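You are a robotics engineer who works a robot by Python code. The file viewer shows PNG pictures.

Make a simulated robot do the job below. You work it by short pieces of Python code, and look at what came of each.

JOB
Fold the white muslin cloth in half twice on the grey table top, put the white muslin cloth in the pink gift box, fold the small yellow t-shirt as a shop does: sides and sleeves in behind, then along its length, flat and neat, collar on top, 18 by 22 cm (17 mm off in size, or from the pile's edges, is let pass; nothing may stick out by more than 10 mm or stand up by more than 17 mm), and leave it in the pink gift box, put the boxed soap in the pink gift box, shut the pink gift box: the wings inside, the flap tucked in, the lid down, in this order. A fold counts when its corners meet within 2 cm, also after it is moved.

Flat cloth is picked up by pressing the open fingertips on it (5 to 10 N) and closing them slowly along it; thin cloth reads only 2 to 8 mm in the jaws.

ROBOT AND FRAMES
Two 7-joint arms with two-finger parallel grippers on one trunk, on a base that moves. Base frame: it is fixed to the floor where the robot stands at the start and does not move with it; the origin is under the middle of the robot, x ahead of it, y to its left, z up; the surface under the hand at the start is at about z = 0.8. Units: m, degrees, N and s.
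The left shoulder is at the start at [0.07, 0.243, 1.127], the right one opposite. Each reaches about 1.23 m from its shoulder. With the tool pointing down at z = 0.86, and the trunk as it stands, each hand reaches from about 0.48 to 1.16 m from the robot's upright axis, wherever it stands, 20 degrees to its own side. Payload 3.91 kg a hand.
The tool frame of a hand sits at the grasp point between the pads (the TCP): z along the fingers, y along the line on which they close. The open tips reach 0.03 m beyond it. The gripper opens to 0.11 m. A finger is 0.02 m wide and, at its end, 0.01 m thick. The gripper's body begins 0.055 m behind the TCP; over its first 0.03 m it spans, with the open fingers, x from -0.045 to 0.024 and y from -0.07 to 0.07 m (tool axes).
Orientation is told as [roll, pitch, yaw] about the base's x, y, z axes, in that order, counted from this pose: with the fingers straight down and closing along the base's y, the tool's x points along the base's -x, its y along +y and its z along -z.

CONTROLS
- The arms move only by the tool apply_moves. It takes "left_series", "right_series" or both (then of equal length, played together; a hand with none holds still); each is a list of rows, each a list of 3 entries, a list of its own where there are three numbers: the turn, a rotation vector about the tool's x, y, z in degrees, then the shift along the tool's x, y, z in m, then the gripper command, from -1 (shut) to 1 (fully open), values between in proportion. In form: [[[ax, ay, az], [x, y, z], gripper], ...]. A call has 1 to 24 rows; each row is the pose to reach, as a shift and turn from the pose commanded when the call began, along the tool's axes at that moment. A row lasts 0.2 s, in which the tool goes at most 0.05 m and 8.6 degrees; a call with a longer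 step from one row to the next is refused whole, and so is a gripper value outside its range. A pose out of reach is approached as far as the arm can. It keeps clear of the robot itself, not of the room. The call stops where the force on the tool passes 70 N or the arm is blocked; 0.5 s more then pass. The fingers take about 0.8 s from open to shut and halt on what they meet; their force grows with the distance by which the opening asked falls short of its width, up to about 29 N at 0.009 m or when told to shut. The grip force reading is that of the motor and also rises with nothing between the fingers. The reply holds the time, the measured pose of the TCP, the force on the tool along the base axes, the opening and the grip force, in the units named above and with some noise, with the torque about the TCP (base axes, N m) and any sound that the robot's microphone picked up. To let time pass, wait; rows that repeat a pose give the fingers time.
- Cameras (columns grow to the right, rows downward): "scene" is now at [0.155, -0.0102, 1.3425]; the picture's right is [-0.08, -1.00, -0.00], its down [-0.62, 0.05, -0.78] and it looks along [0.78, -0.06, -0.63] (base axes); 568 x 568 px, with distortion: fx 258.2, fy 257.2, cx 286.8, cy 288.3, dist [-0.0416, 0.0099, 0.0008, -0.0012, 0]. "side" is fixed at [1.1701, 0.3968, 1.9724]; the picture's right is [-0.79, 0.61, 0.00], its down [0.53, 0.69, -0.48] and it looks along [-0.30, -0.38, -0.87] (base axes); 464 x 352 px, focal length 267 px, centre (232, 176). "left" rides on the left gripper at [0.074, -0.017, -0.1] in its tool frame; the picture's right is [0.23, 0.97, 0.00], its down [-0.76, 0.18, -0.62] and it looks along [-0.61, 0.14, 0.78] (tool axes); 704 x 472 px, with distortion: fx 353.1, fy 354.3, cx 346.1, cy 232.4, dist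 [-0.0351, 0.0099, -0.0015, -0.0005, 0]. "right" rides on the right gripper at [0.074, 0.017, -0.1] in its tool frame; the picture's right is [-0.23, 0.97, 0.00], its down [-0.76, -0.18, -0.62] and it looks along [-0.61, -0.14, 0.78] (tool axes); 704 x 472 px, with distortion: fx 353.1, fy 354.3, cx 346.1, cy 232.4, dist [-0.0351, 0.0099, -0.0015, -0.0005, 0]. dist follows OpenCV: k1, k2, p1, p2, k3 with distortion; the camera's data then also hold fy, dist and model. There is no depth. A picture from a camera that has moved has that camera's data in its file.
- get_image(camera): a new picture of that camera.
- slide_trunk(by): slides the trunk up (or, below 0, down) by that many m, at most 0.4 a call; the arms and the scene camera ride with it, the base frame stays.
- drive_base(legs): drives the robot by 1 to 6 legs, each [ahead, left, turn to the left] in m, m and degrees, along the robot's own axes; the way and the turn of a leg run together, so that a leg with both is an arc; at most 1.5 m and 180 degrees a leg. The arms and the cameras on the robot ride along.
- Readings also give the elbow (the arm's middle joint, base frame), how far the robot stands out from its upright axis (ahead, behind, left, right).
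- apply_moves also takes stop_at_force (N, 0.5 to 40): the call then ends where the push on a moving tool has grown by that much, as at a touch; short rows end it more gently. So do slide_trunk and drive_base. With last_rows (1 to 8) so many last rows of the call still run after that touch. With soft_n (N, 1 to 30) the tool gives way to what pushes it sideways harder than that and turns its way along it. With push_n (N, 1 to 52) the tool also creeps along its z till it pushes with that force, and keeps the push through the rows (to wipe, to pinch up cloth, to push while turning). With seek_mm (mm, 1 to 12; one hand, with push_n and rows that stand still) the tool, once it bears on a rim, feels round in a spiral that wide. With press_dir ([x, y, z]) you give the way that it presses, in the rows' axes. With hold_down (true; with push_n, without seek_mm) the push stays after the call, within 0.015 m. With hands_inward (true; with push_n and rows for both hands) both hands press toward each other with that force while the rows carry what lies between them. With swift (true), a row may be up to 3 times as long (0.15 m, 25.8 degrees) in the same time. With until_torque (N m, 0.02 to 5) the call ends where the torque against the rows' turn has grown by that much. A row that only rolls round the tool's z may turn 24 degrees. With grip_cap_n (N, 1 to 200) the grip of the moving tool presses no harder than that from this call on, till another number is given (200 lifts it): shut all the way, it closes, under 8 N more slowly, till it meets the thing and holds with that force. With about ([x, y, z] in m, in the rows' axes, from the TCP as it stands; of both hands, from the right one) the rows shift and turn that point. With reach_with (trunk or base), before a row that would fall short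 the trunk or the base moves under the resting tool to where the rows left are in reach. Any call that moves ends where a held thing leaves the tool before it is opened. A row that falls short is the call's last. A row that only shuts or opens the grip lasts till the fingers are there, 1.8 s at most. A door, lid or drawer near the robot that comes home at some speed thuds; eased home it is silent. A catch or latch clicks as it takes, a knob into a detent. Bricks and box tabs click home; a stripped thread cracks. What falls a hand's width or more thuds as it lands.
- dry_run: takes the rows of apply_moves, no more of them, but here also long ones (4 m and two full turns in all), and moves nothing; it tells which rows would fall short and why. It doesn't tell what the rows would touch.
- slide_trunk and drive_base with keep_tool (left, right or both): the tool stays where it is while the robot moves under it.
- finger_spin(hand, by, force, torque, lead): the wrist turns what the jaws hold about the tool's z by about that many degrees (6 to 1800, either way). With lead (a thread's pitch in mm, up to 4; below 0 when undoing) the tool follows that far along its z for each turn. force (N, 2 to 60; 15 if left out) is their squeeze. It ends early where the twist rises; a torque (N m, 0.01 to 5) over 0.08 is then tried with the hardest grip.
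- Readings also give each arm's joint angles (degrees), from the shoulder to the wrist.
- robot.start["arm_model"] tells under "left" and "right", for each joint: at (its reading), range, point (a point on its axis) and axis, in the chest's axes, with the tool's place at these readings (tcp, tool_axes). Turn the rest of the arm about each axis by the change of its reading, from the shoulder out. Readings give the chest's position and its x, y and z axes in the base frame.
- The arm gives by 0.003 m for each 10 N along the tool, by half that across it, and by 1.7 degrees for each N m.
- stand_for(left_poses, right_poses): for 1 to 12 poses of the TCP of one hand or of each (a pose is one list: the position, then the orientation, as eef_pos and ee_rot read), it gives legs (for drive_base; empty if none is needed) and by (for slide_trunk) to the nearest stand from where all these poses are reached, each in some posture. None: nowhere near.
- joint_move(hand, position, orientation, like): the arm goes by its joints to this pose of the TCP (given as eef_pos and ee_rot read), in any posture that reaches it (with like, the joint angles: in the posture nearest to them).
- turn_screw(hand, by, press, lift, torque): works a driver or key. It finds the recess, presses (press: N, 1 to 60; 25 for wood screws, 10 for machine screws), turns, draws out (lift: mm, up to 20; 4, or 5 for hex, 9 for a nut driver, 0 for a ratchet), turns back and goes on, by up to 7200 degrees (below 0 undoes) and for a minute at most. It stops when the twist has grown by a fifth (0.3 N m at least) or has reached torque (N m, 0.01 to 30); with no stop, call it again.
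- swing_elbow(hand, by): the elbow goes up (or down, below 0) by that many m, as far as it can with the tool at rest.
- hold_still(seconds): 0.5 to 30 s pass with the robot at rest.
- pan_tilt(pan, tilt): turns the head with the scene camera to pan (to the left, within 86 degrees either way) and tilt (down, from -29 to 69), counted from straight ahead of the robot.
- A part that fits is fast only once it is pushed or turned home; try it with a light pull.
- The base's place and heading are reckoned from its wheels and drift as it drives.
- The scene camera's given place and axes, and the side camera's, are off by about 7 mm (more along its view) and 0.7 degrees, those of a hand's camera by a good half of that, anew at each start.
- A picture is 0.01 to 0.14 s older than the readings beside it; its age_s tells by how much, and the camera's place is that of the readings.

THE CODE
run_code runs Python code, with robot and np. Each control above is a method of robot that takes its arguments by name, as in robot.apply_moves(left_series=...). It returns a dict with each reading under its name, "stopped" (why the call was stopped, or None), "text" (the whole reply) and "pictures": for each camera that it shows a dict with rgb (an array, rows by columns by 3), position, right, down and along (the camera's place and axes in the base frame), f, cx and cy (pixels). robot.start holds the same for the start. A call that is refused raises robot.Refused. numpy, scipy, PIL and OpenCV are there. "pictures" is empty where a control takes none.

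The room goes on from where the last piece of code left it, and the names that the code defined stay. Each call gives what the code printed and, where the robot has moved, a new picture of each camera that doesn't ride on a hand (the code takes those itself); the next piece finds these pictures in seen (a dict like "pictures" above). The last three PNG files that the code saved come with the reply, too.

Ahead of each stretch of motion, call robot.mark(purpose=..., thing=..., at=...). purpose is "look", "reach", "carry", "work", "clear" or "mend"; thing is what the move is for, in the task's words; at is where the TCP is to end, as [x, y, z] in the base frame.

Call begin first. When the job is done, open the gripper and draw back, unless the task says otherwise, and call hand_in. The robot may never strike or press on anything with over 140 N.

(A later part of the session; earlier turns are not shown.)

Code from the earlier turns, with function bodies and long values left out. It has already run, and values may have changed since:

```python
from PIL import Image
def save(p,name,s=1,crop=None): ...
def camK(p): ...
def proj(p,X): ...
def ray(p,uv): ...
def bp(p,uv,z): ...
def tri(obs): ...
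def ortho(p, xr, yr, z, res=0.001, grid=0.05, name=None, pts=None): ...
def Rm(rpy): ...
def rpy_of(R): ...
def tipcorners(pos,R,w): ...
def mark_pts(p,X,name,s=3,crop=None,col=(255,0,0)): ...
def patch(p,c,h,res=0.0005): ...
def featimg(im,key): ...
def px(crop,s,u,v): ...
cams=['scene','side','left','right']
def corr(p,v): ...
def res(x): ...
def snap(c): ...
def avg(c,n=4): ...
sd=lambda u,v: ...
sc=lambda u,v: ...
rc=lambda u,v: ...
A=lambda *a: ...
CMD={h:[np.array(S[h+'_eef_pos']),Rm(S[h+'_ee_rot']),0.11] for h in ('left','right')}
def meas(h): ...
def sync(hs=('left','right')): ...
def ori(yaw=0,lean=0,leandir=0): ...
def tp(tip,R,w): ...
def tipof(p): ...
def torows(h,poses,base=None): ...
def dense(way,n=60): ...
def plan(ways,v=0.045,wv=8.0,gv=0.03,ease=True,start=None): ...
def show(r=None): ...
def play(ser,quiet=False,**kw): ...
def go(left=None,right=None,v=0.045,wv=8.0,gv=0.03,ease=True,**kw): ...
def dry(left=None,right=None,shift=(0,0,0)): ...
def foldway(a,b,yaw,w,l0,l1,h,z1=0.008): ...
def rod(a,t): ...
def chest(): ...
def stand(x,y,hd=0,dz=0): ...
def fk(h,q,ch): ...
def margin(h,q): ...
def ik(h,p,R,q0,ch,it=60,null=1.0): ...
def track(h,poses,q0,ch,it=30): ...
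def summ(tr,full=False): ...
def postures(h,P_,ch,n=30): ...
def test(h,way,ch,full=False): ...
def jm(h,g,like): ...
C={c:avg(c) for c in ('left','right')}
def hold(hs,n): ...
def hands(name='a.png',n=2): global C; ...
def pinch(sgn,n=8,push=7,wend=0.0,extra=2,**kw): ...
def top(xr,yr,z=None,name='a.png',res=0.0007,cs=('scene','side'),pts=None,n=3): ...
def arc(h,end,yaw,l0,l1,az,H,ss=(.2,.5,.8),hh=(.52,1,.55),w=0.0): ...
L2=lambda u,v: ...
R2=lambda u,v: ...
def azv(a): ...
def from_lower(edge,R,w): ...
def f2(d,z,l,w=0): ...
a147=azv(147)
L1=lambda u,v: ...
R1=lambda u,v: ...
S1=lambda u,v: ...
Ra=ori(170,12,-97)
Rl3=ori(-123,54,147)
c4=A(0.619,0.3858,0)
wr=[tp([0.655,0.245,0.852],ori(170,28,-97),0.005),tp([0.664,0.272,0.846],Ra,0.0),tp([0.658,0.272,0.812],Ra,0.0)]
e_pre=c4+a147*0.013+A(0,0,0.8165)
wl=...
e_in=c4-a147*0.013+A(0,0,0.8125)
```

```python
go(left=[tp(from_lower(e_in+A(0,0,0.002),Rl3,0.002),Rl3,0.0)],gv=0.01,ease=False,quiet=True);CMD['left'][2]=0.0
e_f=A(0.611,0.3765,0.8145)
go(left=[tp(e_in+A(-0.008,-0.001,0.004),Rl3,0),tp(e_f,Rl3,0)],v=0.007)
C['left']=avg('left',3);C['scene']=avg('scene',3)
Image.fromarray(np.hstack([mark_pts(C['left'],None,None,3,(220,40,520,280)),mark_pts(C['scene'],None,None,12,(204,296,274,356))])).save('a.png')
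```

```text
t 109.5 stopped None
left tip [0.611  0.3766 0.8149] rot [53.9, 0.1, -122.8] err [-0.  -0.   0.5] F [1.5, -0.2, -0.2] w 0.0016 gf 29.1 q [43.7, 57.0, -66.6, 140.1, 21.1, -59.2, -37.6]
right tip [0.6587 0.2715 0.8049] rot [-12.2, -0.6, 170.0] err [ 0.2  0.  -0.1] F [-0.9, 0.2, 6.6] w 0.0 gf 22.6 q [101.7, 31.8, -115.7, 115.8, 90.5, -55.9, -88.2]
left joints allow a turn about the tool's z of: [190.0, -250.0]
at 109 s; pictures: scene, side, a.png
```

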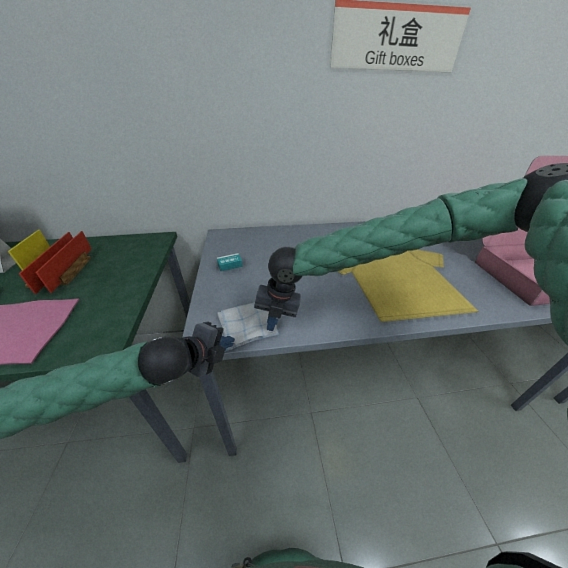

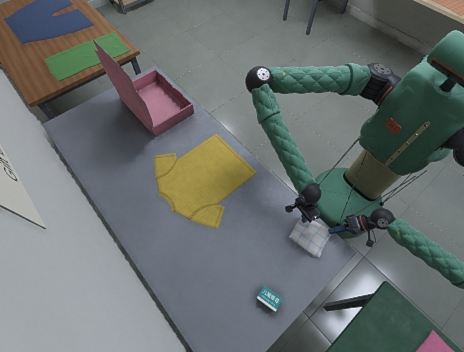

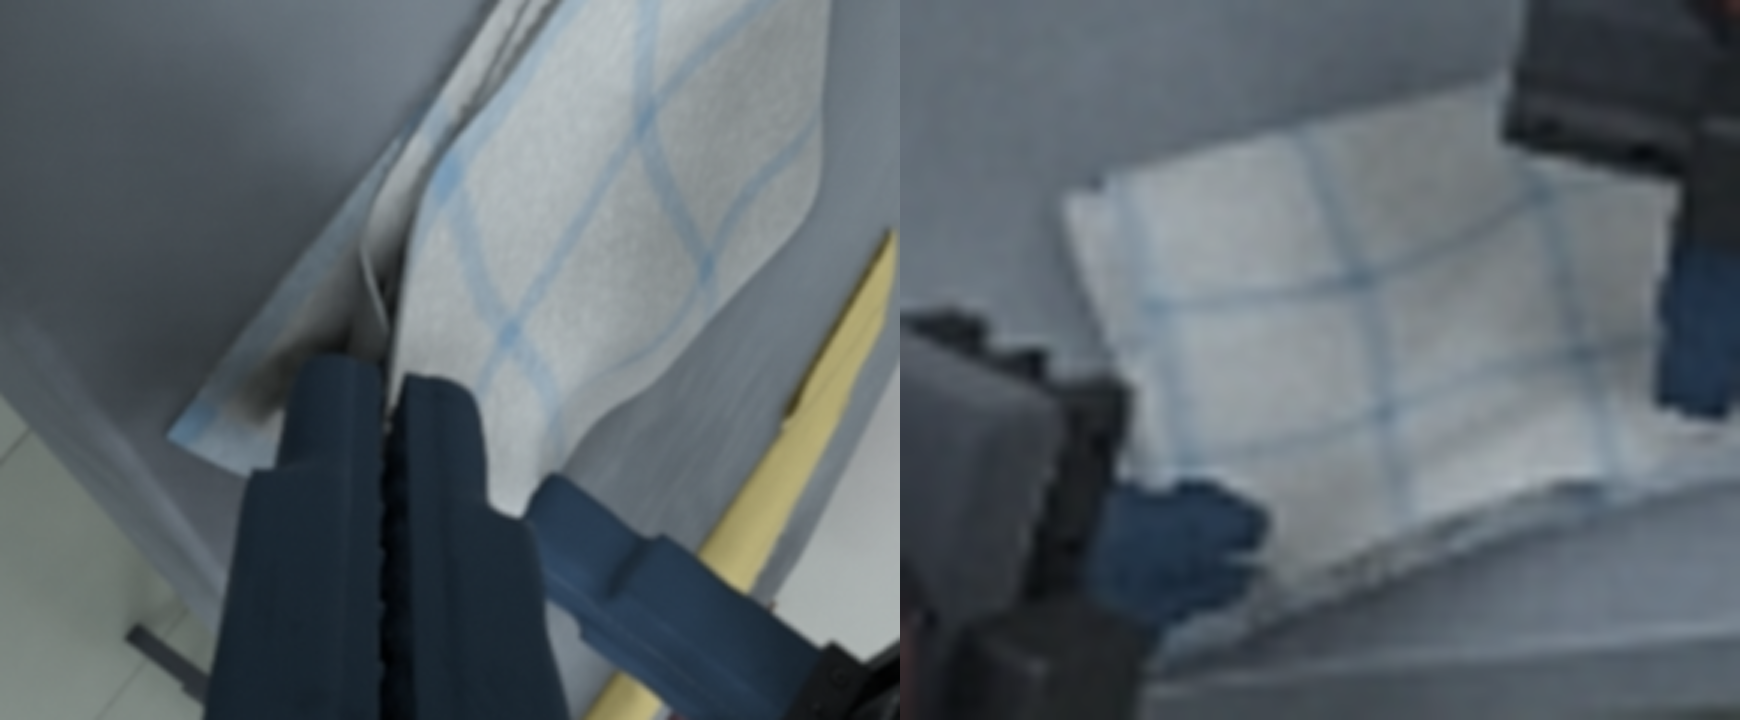

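```python
Ri=ori(-85,18,100)
wl=[tp(from_lower(e_f,Rl3,0.016),Rl3,0.016),tp(from_lower(e_f+a147*0.028,Rl3,0.016),Rl3,0.016),tp([0.592,0.395,0.85],ori(-108,38,135),0.01),tp([0.622,0.36,0.852],Ri,0.0)]
print(dry(wl))
go(left=wl,v=0.018,gv=0.015)
for c in cams: C[c]=avg(c,4)
Image.fromarray(np.hstack([mark_pts(C['left'],None,None,2,(130,0,580,360)),mark_pts(C['scene'],None,None,12,(210,296,280,356))])).save('a.png')
```

```text
every row is in reach
t 112.4 stopped None
left tip [0.6213 0.3593 0.8523] rot [1.6, -17.7, -85.4] err [-0.7 -0.8  0.4] F [0.5, -0.5, -0.2] w 0.0 gf 21.1 q [59.5, 45.6, -62.1, 125.8, 77.3, -88.2, -12.1]
right tip [0.6586 0.2715 0.8049] rot [-12.2, -0.7, 170.0] err [ 0.2  0.  -0.1] F [-0.6, 0.0, 6.3] w 0.0 gf 23.1 q [101.8, 31.8, -115.7, 116.0, 90.5, -56.0, -88.0]
left joints allow a turn about the tool's z of: [160.0, -190.0]
at 112 s; pictures: scene, side, a.png
```

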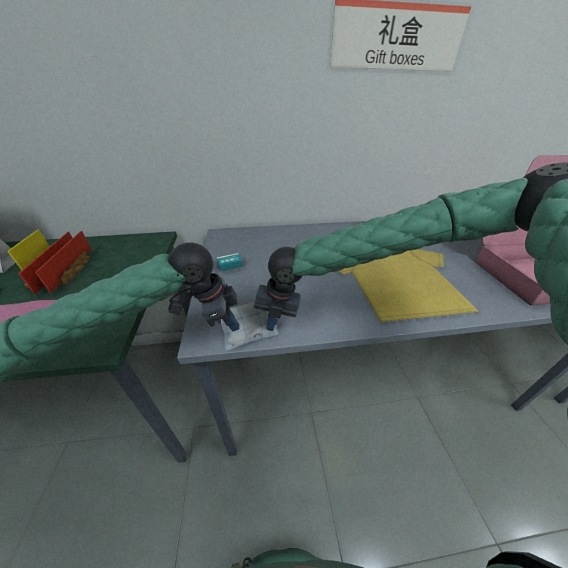

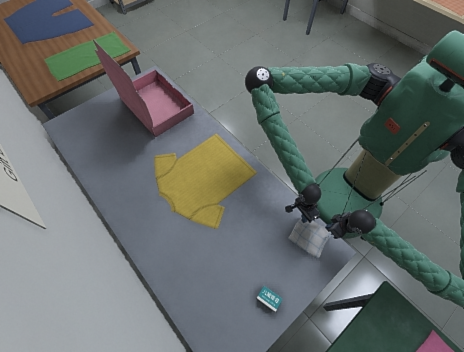

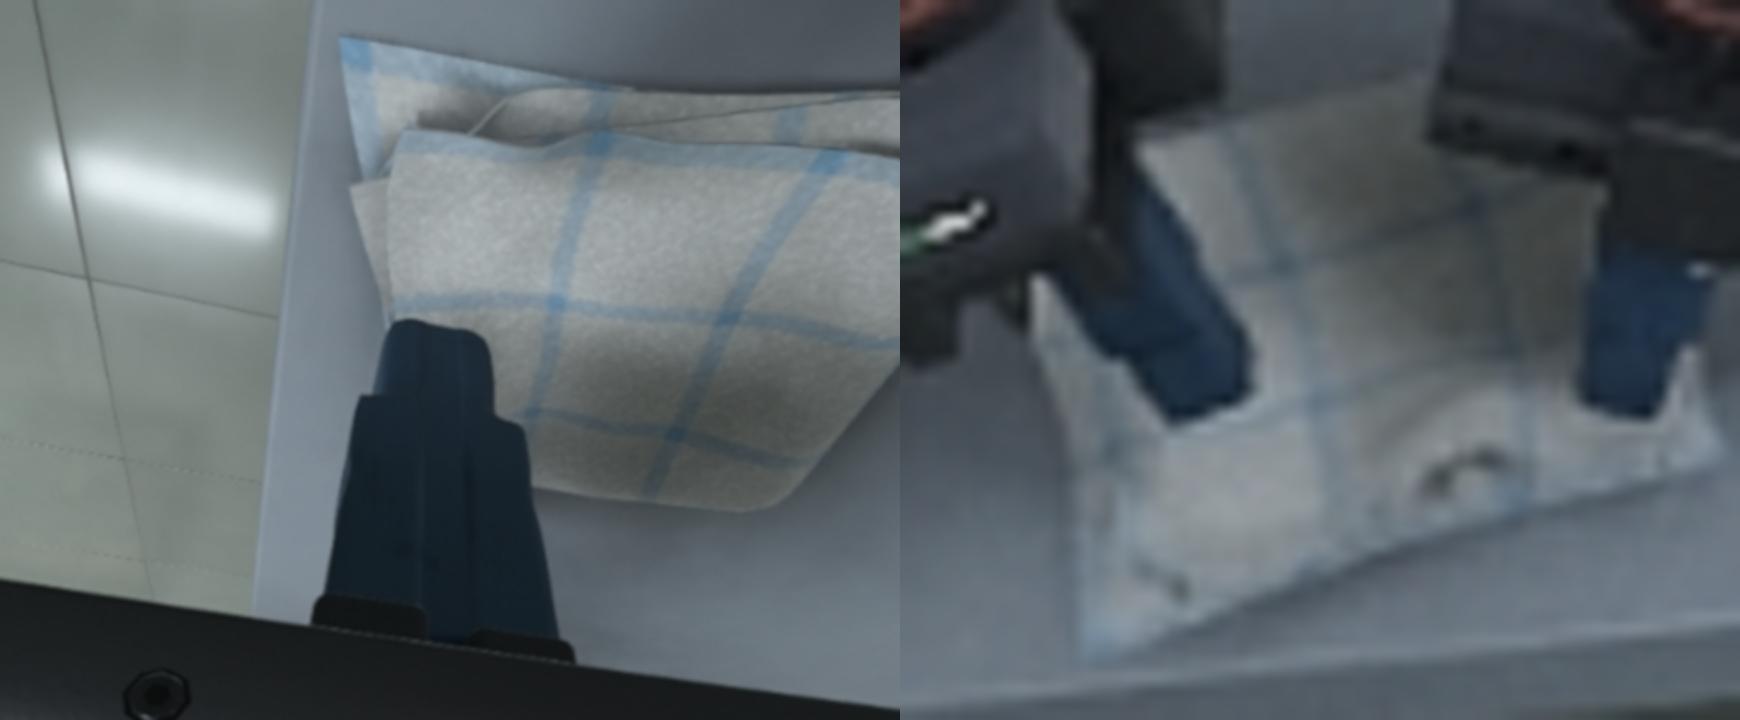

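```python
a=ortho(C['left'],(0.57,0.72),(0.29,0.43),0.806,res=0.0002,grid=0.01)
b=ortho(C['scene'],(0.57,0.72),(0.29,0.43),0.806,res=0.0002,grid=0.01)
Image.fromarray(np.hstack([a,b])).save('a.png')
mark_pts(C['left'],None,'b.png',7,(285,5,465,135))
```

```text
at 112 s; pictures: a.png, b.png
```

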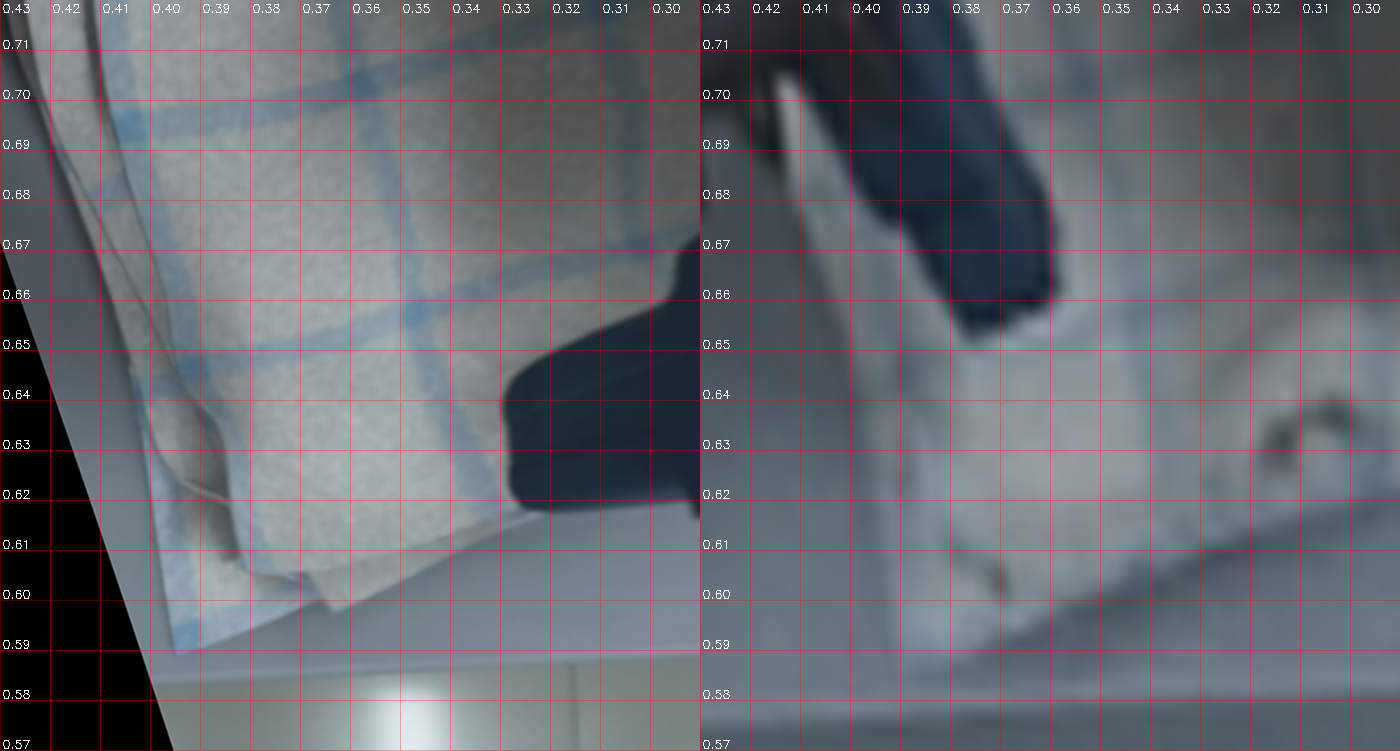

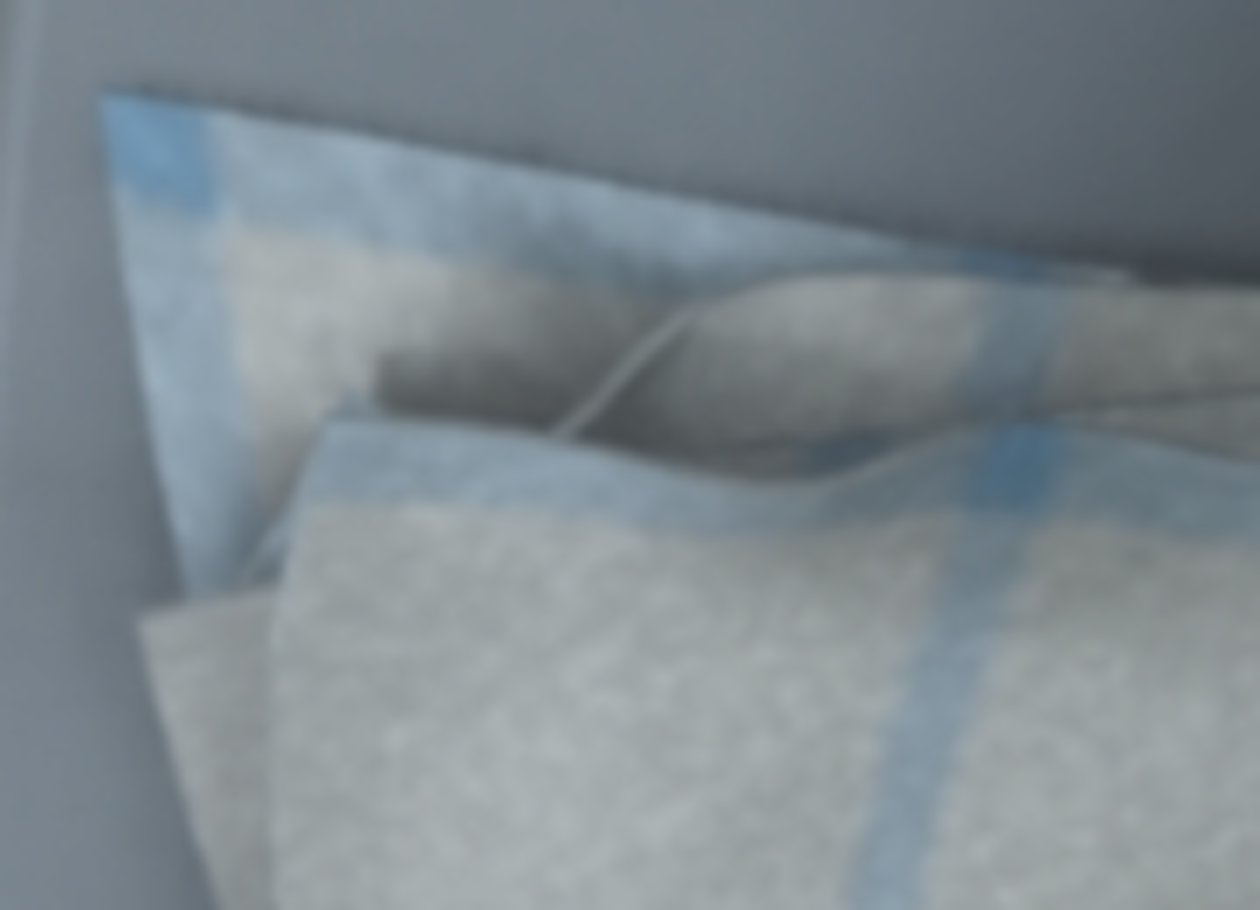

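```python
Ri=ori(-72,40,108);a108=azv(108)
def heel(p,R,w,az,lean): return tp(A(*p)-azv(az)*0.01*np.cos(np.radians(lean))+A(0,0,0.01*np.sin(np.radians(lean))),R,w)
wl=[heel([0.630,0.335,0.835],Ri,0.006,108,40),heel([0.635,0.312,0.822],Ri,0.006,108,40),heel([0.635,0.312,0.807],Ri,0.006,108,40)]
print(dry(wl))
robot.mark(purpose='work',thing='white muslin cloth',at=[0.60,0.42,0.835])
go(left=wl,v=0.02)
pdl=[float(v) for v in Ri.T@A(0,0,-1)]
play(hold(('left',),3),push_n=3,press_dir=pdl);sync(['left'])
p,R,w=CMD['left']
d=A(0.607,0.380,0)-A(0.635,0.312,0)
play({'left':[(p+d*s,R,w) for s in np.linspace(0,1,11)[1:]]},push_n=3,press_dir=pdl);sync(['left'])
C['left']=avg('left',2);C['scene']=avg('scene',3)
Image.fromarray(np.hstack([mark_pts(C['left'],None,None,2,(130,0,580,360)),mark_pts(C['scene'],None,None,12,(210,296,280,356))])).save('a.png')
```

```text
every row is in reach
t 114.2 stopped None
left tip [0.6367 0.3042 0.8133] rot [-0.1, -40.0, -71.9] err [-0.6 -0.6 -0.1] F [0.4, -0.3, -0.7] w 0.006 gf 0.0 q [46.7, 45.6, -57.2, 126.1, 67.7, -65.5, -3.9]
right tip [0.6588 0.2714 0.8049] rot [-12.2, -0.6, 170.0] err [ 0.3 -0.1 -0.1] F [-0.8, 0.5, 6.6] w 0.0 gf 23.0 q [101.7, 31.8, -115.7, 115.9, 90.5, -56.0, -88.1]
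left joints allow a turn about the tool's z of: [170.0, -210.0]
t 115.3 stopped None
left tip [0.6368 0.304  0.8101] rot [-0.1, -40.0, -71.9] err [-0.5 -0.8 -3.3] F [0.7, 0.1, 0.4] w 0.006 gf 0.3 q [46.5, 45.5, -57.3, 125.9, 67.5, -65.3, -4.0]
right tip [0.6587 0.2715 0.8049] rot [-12.2, -0.6, 170.0] err [ 0.2  0.  -0.1] F [-0.7, 0.4, 6.7] w 0.0 gf 22.1 q [101.7, 31.8, -115.7, 115.9, 90.5, -56.0, -88.1]
left joints allow a turn about the tool's z of: [170.0, -210.0]
t 117.7 stopped None
left tip [0.6091 0.3725 0.8091] rot [0.0, -40.2, -71.9] err [ 0.2  0.6 -1.1] F [1.1, -2.0, 3.0] w 0.006 gf 0.0 q [43.0, 54.7, -54.6, 129.9, 71.9, -61.6, -8.3]
right tip [0.6586 0.2717 0.8049] rot [-12.2, -0.6, 170.0] err [ 0.1  0.2 -0.1] F [-0.7, 0.8, 6.1] w 0.0 gf 23.2 q [101.7, 31.8, -115.7, 115.8, 90.5, -55.9, -88.2]
left joints allow a turn about the tool's z of: [170.0, -210.0]
at 118 s; pictures: scene, side, a.png
```

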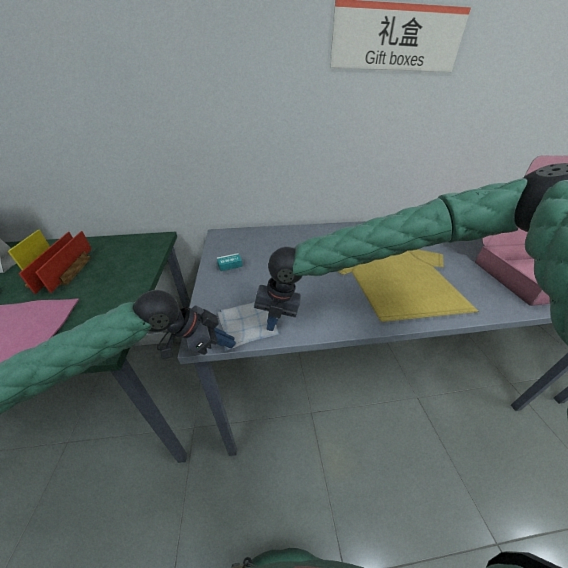

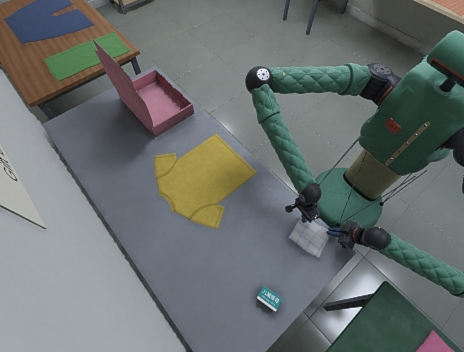

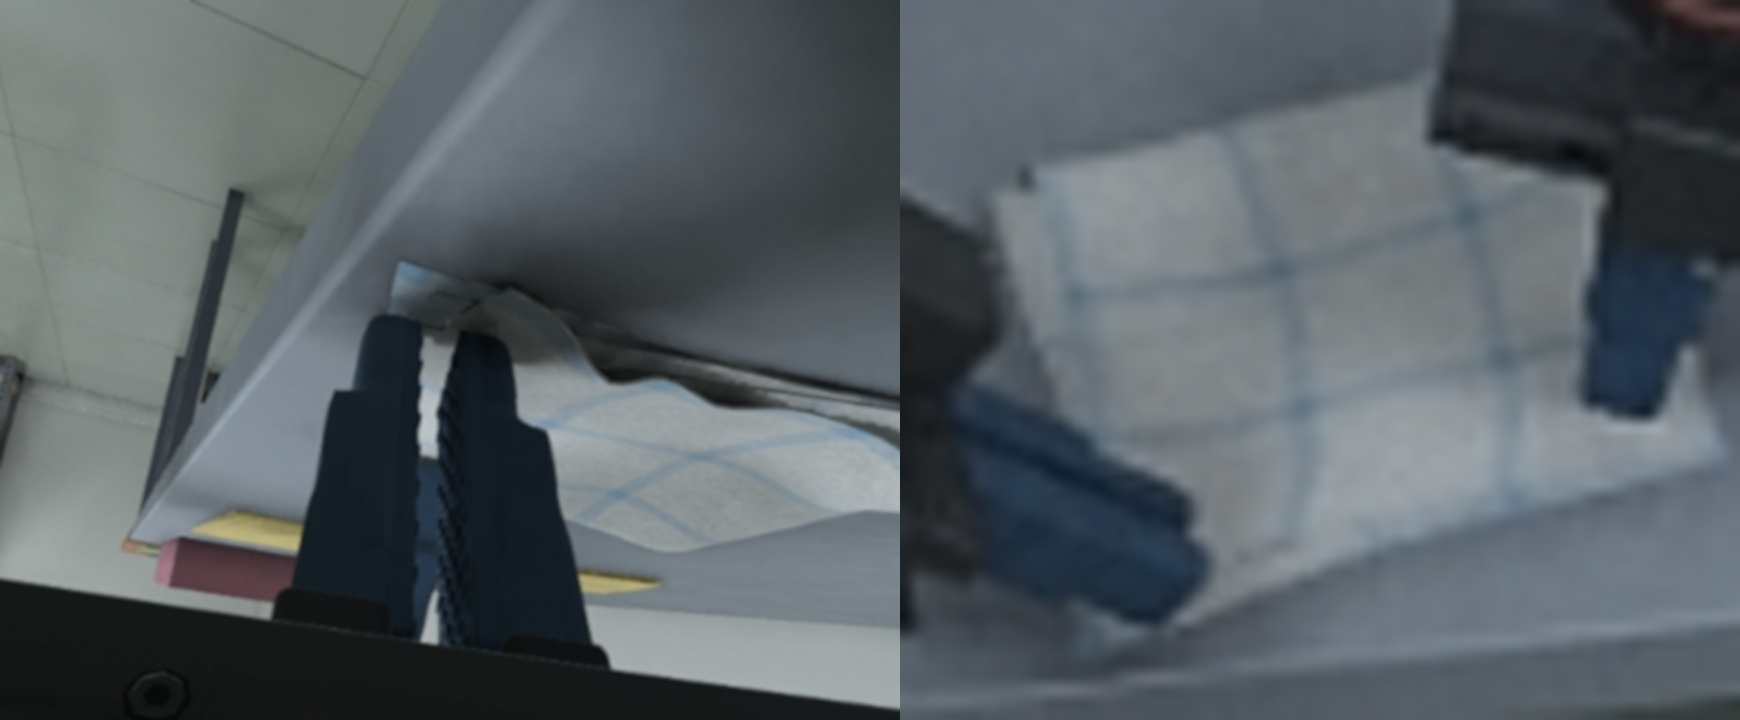

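```python
robot.mark(purpose='clear',thing='white muslin cloth',at=[0.61,0.385,0.88])
t_=tipof(CMD['left'])
go(left=[tp(t_+A(-0.002,0.004,0.015),Ri,0.006),tp([0.612,0.375,0.858],ori(-80,15,100),0.03)],v=0.02);sync(['left'])
for c in cams: C[c]=avg(c,4)
a=ortho(C['left'],(0.57,0.72),(0.29,0.43),0.806,res=0.0002,grid=0.01)
b=ortho(C['scene'],(0.57,0.72),(0.29,0.43),0.806,res=0.0002,grid=0.01)
Image.fromarray(np.hstack([a,b])).save('a.png')
mark_pts(C['left'],None,'b.png',4,(250,20,560,240))
```

```text
t 119.5 stopped None
left tip [0.6116 0.3744 0.8576] rot [0.1, -14.7, -80.1] err [-0.5 -0.7 -0.4] F [0.2, 0.1, -0.2] w 0.0308 gf 0.0 q [59.4, 46.1, -61.3, 127.1, 77.4, -91.9, -6.4]
right tip [0.6587 0.2715 0.8049] rot [-12.2, -0.7, 170.0] err [ 0.3  0.  -0.1] F [-1.0, 0.3, 6.5] w 0.0 gf 22.6 q [101.7, 31.8, -115.6, 115.9, 90.5, -56.0, -88.1]
left joints allow a turn about the tool's z of: [160.0, -180.0]
at 120 s; pictures: scene, side, a.png, b.png
```

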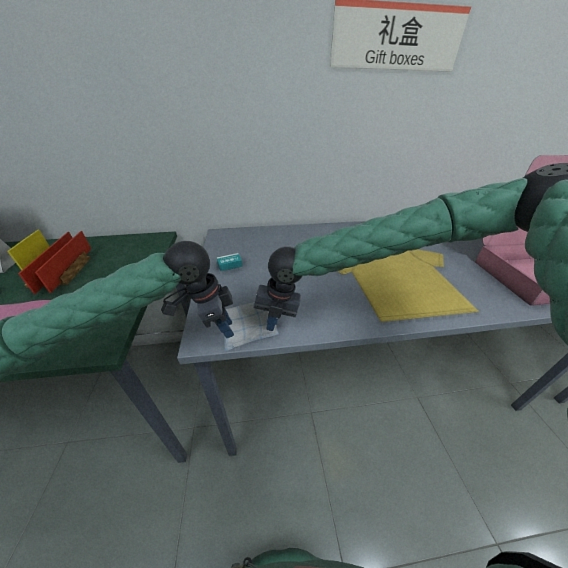

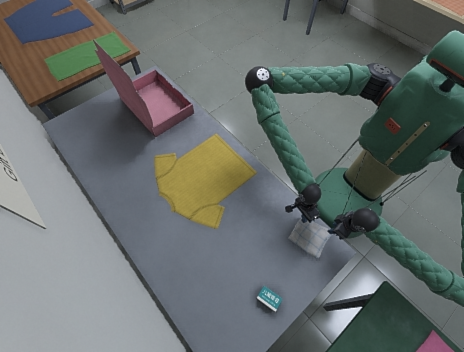

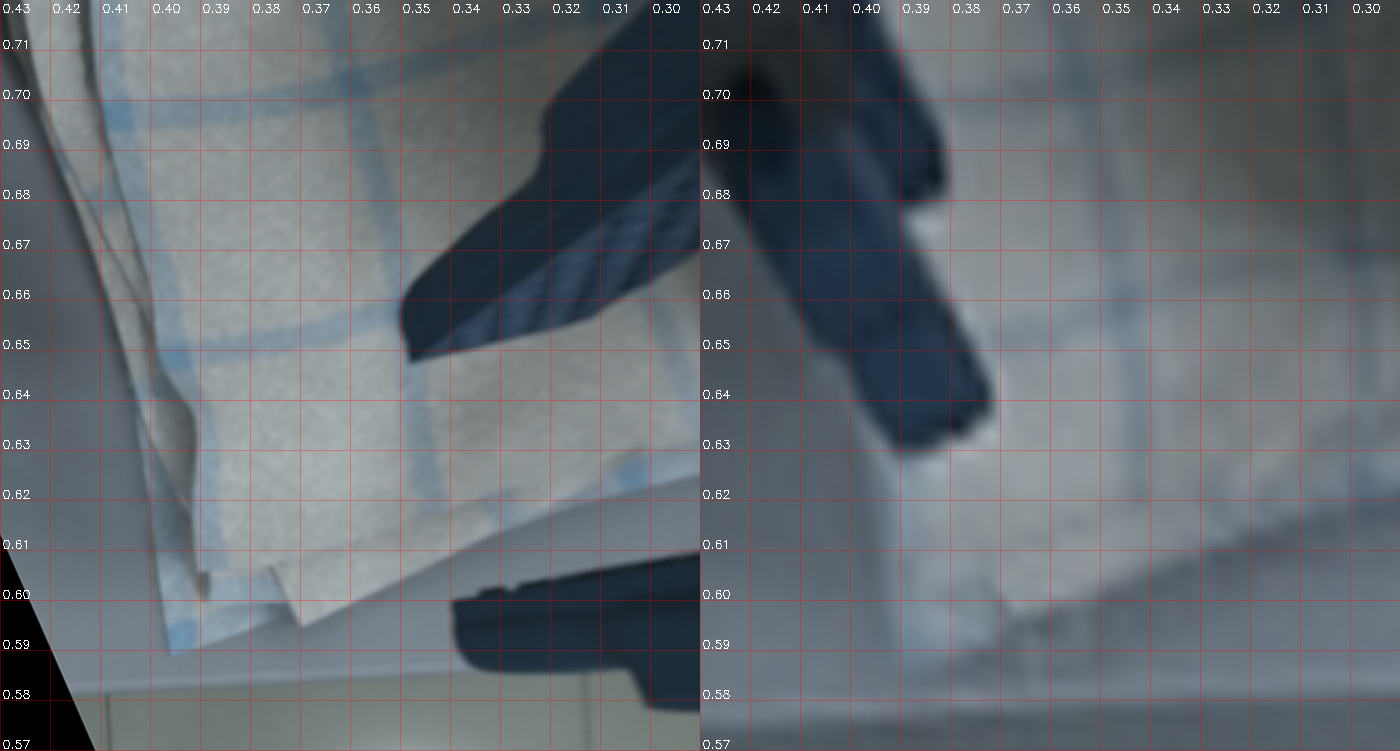

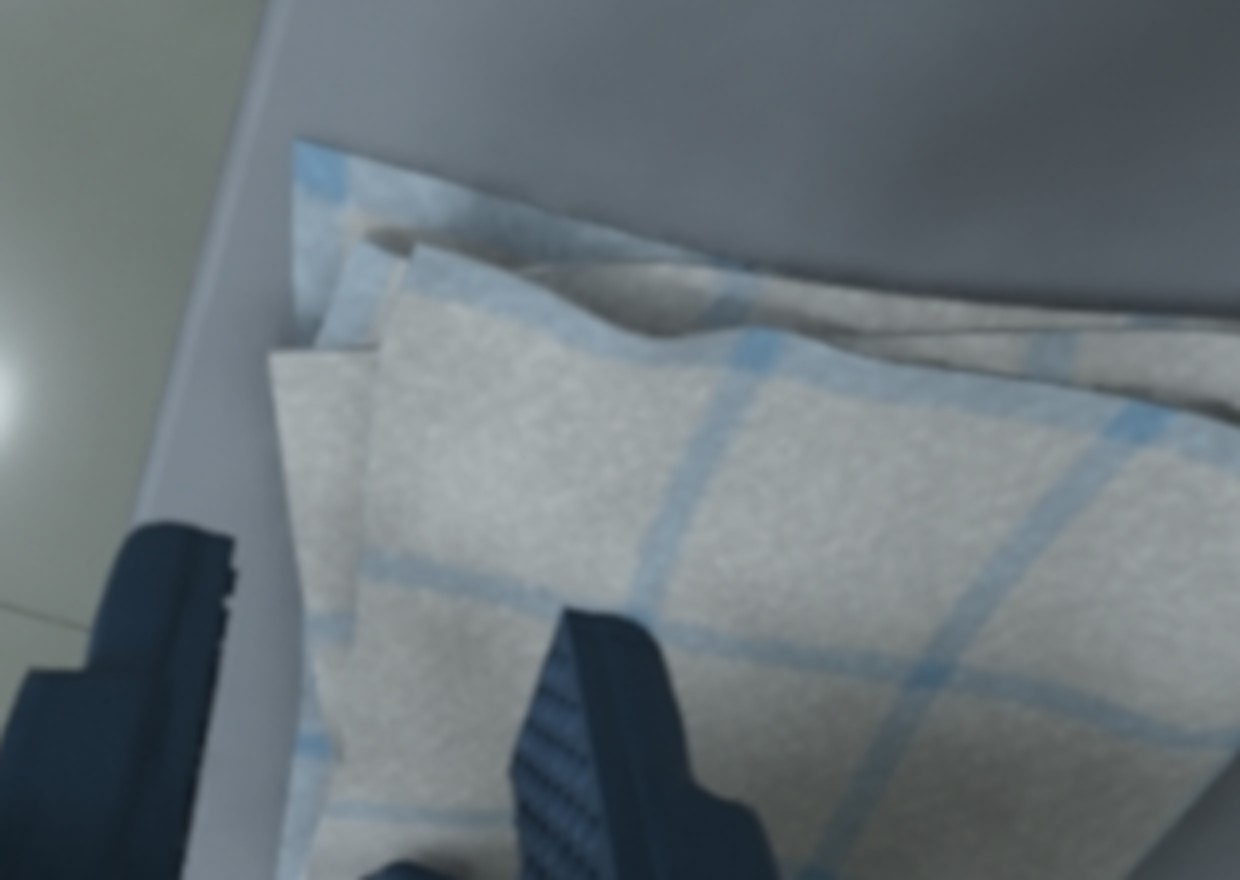

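```python
Rs=ori(25,38,205)
robot.mark(purpose='mend',thing='white muslin cloth',at=[0.59,0.345,0.84])
wl=[tp([0.608,0.365,0.858],ori(-25,22,170),0.015),heel([0.603,0.352,0.825],Rs,0.0,205,38)]
print(dry(wl))
go(left=wl,v=0.025)
for c in cams: C[c]=avg(c,4)
mark_pts(C['left'],None,'b.png',2.4,(0,0,640,330))
```

```text
every row is in reach
t 122.9 stopped None
left tip [0.6111 0.3551 0.8311] rot [0.1, -37.9, 25.0] err [ 1.  -0.2  0. ] F [0.7, 0.2, 0.2] w 0.0 gf 22.8 q [67.2, 35.3, -83.4, 133.8, 35.9, -114.9, 110.6]
right tip [0.6588 0.2713 0.8049] rot [-12.3, -0.7, 170.0] err [ 0.3 -0.3 -0.1] F [-0.9, 0.6, 7.0] w 0.0 gf 23.0 q [101.7, 31.8, -115.6, 116.0, 90.4, -55.9, -88.0]
left joints allow a turn about the tool's z of: [320.0, -60.0]
at 123 s; pictures: scene, side, b.png
```

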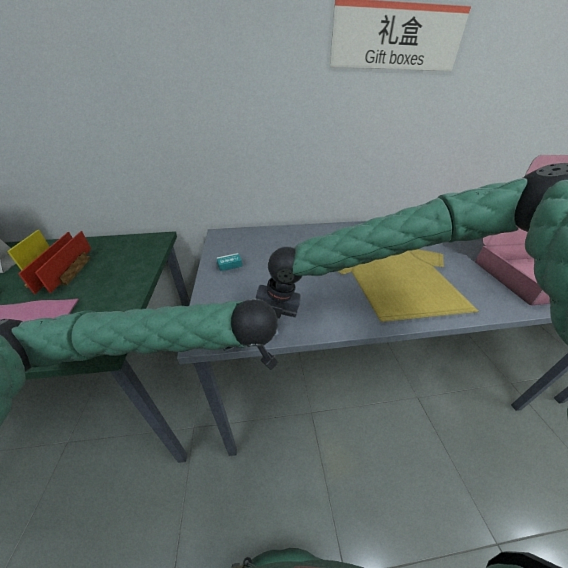

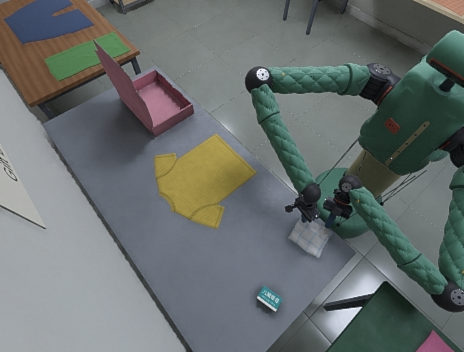

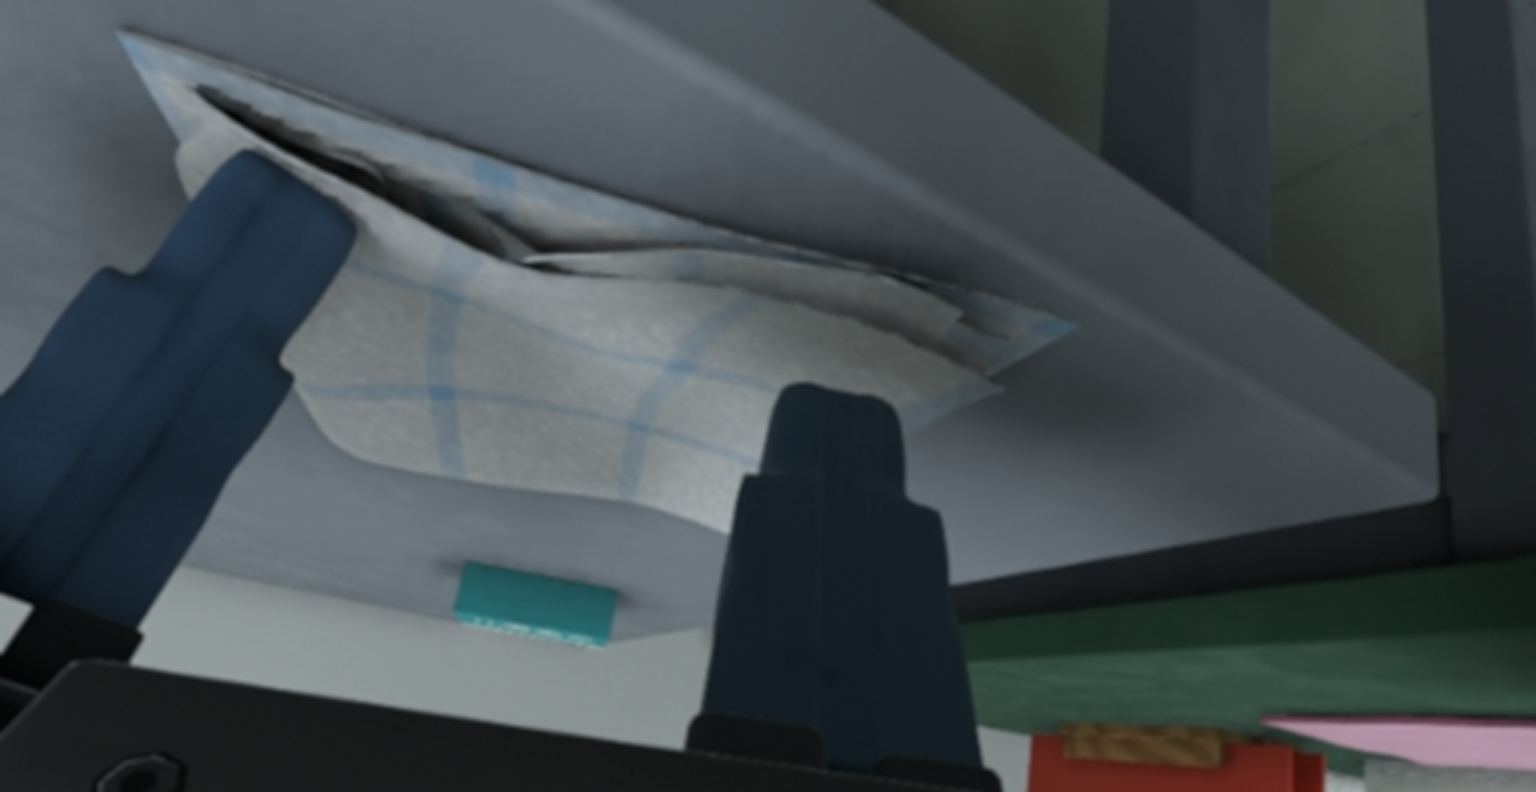

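```python
for z in (.803,.806,.809):
    print(z,bp(C['left'],[px((0,0),2.4,*u) for u in [(963,315),(860,270),(690,250),(1003,388),(750,298),(1078,325),(1010,337),(525,258)]],z)[:,:2].round(4).tolist())
print(C['left']['position'])
```

```text
0.803 [[0.6008, 0.3719], [0.6036, 0.351], [0.6205, 0.3276], [0.6146, 0.3967], [0.6257, 0.3424], [0.5879, 0.3874], [0.5997, 0.3828], [0.6458, 0.3067]]
0.806 [[0.597, 0.3687], [0.5997, 0.3485], [0.616, 0.326], [0.6104, 0.3925], [0.621, 0.3402], [0.5846, 0.3836], [0.5959, 0.3791], [0.6404, 0.3059]]
0.809 [[0.5932, 0.3655], [0.5958, 0.3461], [0.6115, 0.3244], [0.6061, 0.3884], [0.6163, 0.3381], [0.5813, 0.3798], [0.5922, 0.3755], [0.6349, 0.305]]
[0.49810519 0.28434721 0.88432422]
at 123 s; pictures: none, as the robot has not moved
```

```python
Rs=ori(17,36,197)
robot.mark(purpose='work',thing='white muslin cloth',at=[0.59,0.37,0.835])
go(left=[heel([0.6045,0.357,0.815],Rs,0.0,197,36),heel([0.6045,0.357,0.8045],Rs,0.0,197,36)],v=0.012,quiet=True)
pdl=[float(v) for v in Rs.T@A(0,0,-1)]
play(hold(('left',),4),push_n=3.5,press_dir=pdl);sync(['left'])
C['left']=avg('left',2);i1=mark_pts(C['left'],None,None,2,(0,0,560,280))
p,R,w=CMD['left'];d=A(-0.004,0.0175,0)
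play({'left':[(p+d*s,R,w) for s in [.2,.4,.6,.8,1,1]]},push_n=3.5,press_dir=pdl);sync(['left'])
C['left']=avg('left',2)
Image.fromarray(np.vstack([i1,mark_pts(C['left'],None,None,2,(0,0,560,280))])).save('a.png')
```

```text
t 124.8 stopped None
left tip [0.6121 0.3591 0.808 ] rot [-0.5, -36.0, 17.2] err [-0.2 -0.1 -2.3] F [1.3, -0.4, 3.8] w 0.0 gf 22.8 q [70.0, 38.9, -88.6, 134.5, 35.9, -104.7, 106.4]
right tip [0.6588 0.2712 0.8049] rot [-12.2, -0.6, 170.0] err [ 0.3 -0.3 -0.1] F [-0.6, 0.7, 6.3] w 0.0 gf 22.8 q [101.7, 31.8, -115.6, 115.9, 90.4, -55.9, -88.0]
left joints allow a turn about the tool's z of: [320.0, -90.0]
t 126.2 stopped None
left tip [0.6086 0.3758 0.808 ] rot [-0.7, -36.0, 17.2] err [ 0.4 -0.7  0. ] F [1.0, -1.8, 3.1] w 0.0 gf 22.6 q [69.6, 41.2, -88.4, 135.7, 35.6, -103.7, 105.6]
right tip [0.6588 0.2713 0.8048] rot [-12.3, -0.7, 170.0] err [ 0.3 -0.3 -0.2] F [-0.8, 1.0, 6.6] w 0.0 gf 22.3 q [101.6, 31.8, -115.6, 115.9, 90.4, -55.9, -88.1]
left joints allow a turn about the tool's z of: [320.0, -90.0]
at 126 s; pictures: scene, side, a.png
```

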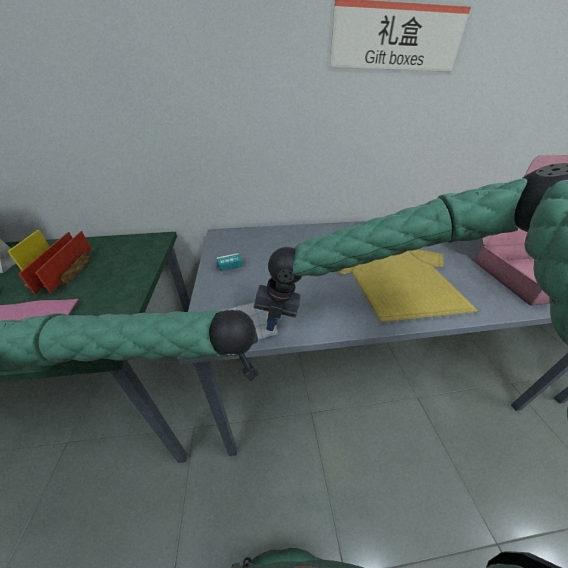

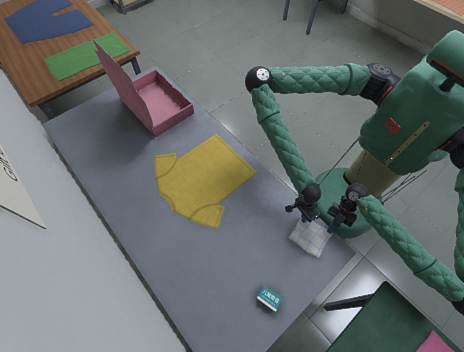

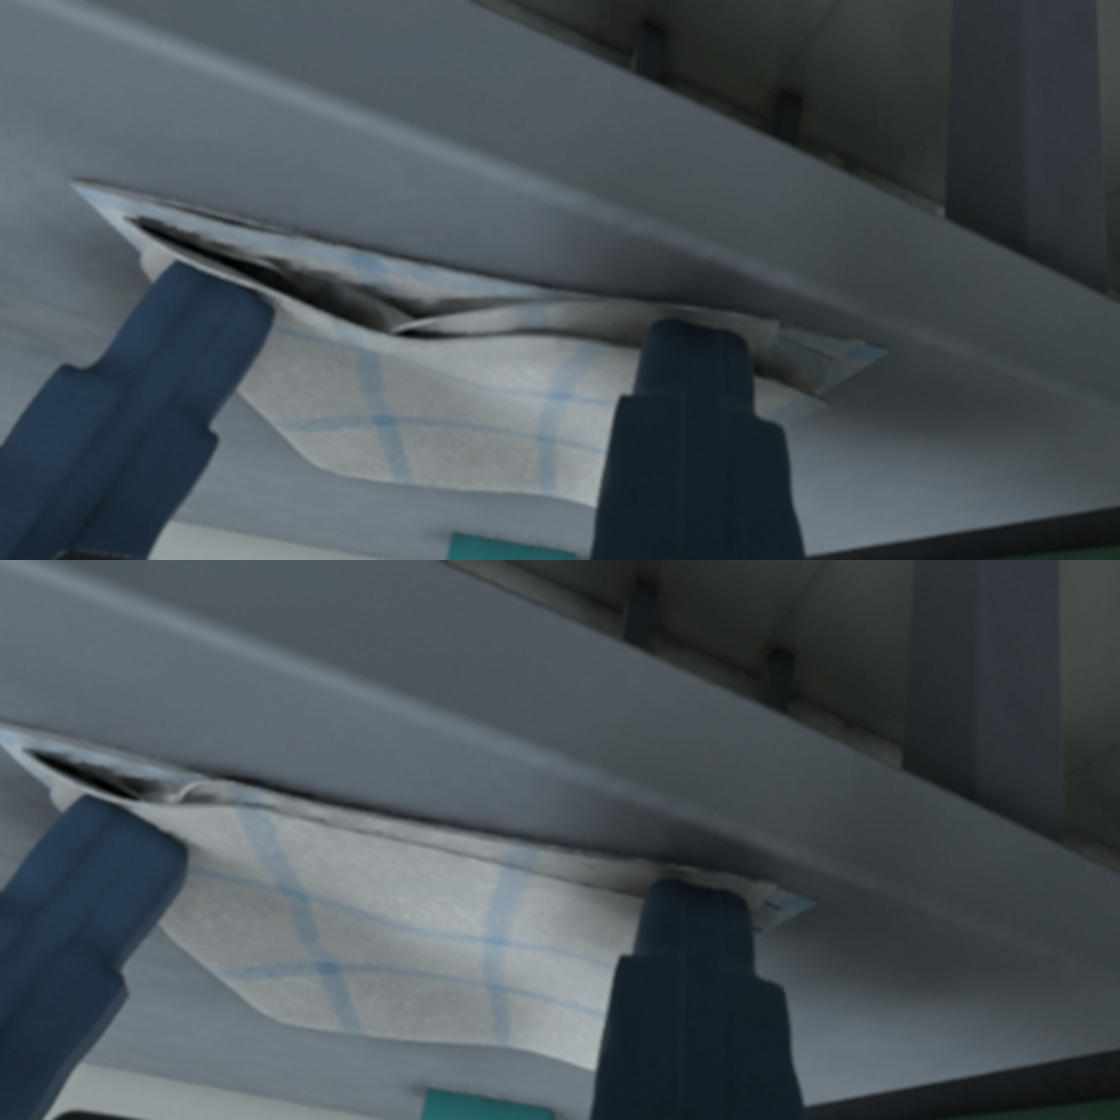

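```python
robot.mark(purpose='clear',thing='white muslin cloth',at=[0.56,0.39,0.87])
tl_=tipof(CMD['left']);tr2=tipof(CMD['right'])
Rd=ori(192,8,-78)
wl=[tp(tl_+A(-0.002,0,0.018),Rs,0.0),tp([0.585,0.40,0.845],ori(25,35,185),0.02)]
wr=[tp(tr2+A(0,0,0.02),Ra,0.0),tp([0.675,0.30,0.85],Rd,0.045)]
print(dry(wl,wr))
go(left=wl,right=wr,v=0.02);sync()
for c in cams: C[c]=avg(c,5)
Image.fromarray(np.hstack([mark_pts(C['left'],None,None,2,(0,0,450,300)),mark_pts(C['right'],None,None,2,(60,0,510,300))])).save('a.png')
top((0.56,0.80),(0.22,0.46),cs=('scene','side','right'),res=0.00045,name='b.png',n=5,z=0.806)
```

```text
every row is in reach
t 128.0 stopped None
left tip [0.5854 0.4008 0.8443] rot [-13.1, -32.4, 28.9] err [ 0.5  0.7 -0.6] F [0.5, 0.1, -0.6] w 0.0206 gf 0.1 q [67.6, 47.5, -81.7, 141.7, 38.7, -99.7, 112.1]
right tip [0.6751 0.3006 0.8466] rot [-7.9, -0.2, -168.0] err [ 0.2  0.7 -3.4] F [-0.2, 0.1, 0.3] w 0.0452 gf 0.1 q [103.7, 27.3, -112.5, 110.9, 99.0, -63.3, -112.8]
left joints allow a turn about the tool's z of: [320.0, -90.0] | right joints allow a turn about the tool's z of: [310.0, -60.0]
at 128 s; pictures: scene, side, a.png, b.png
```

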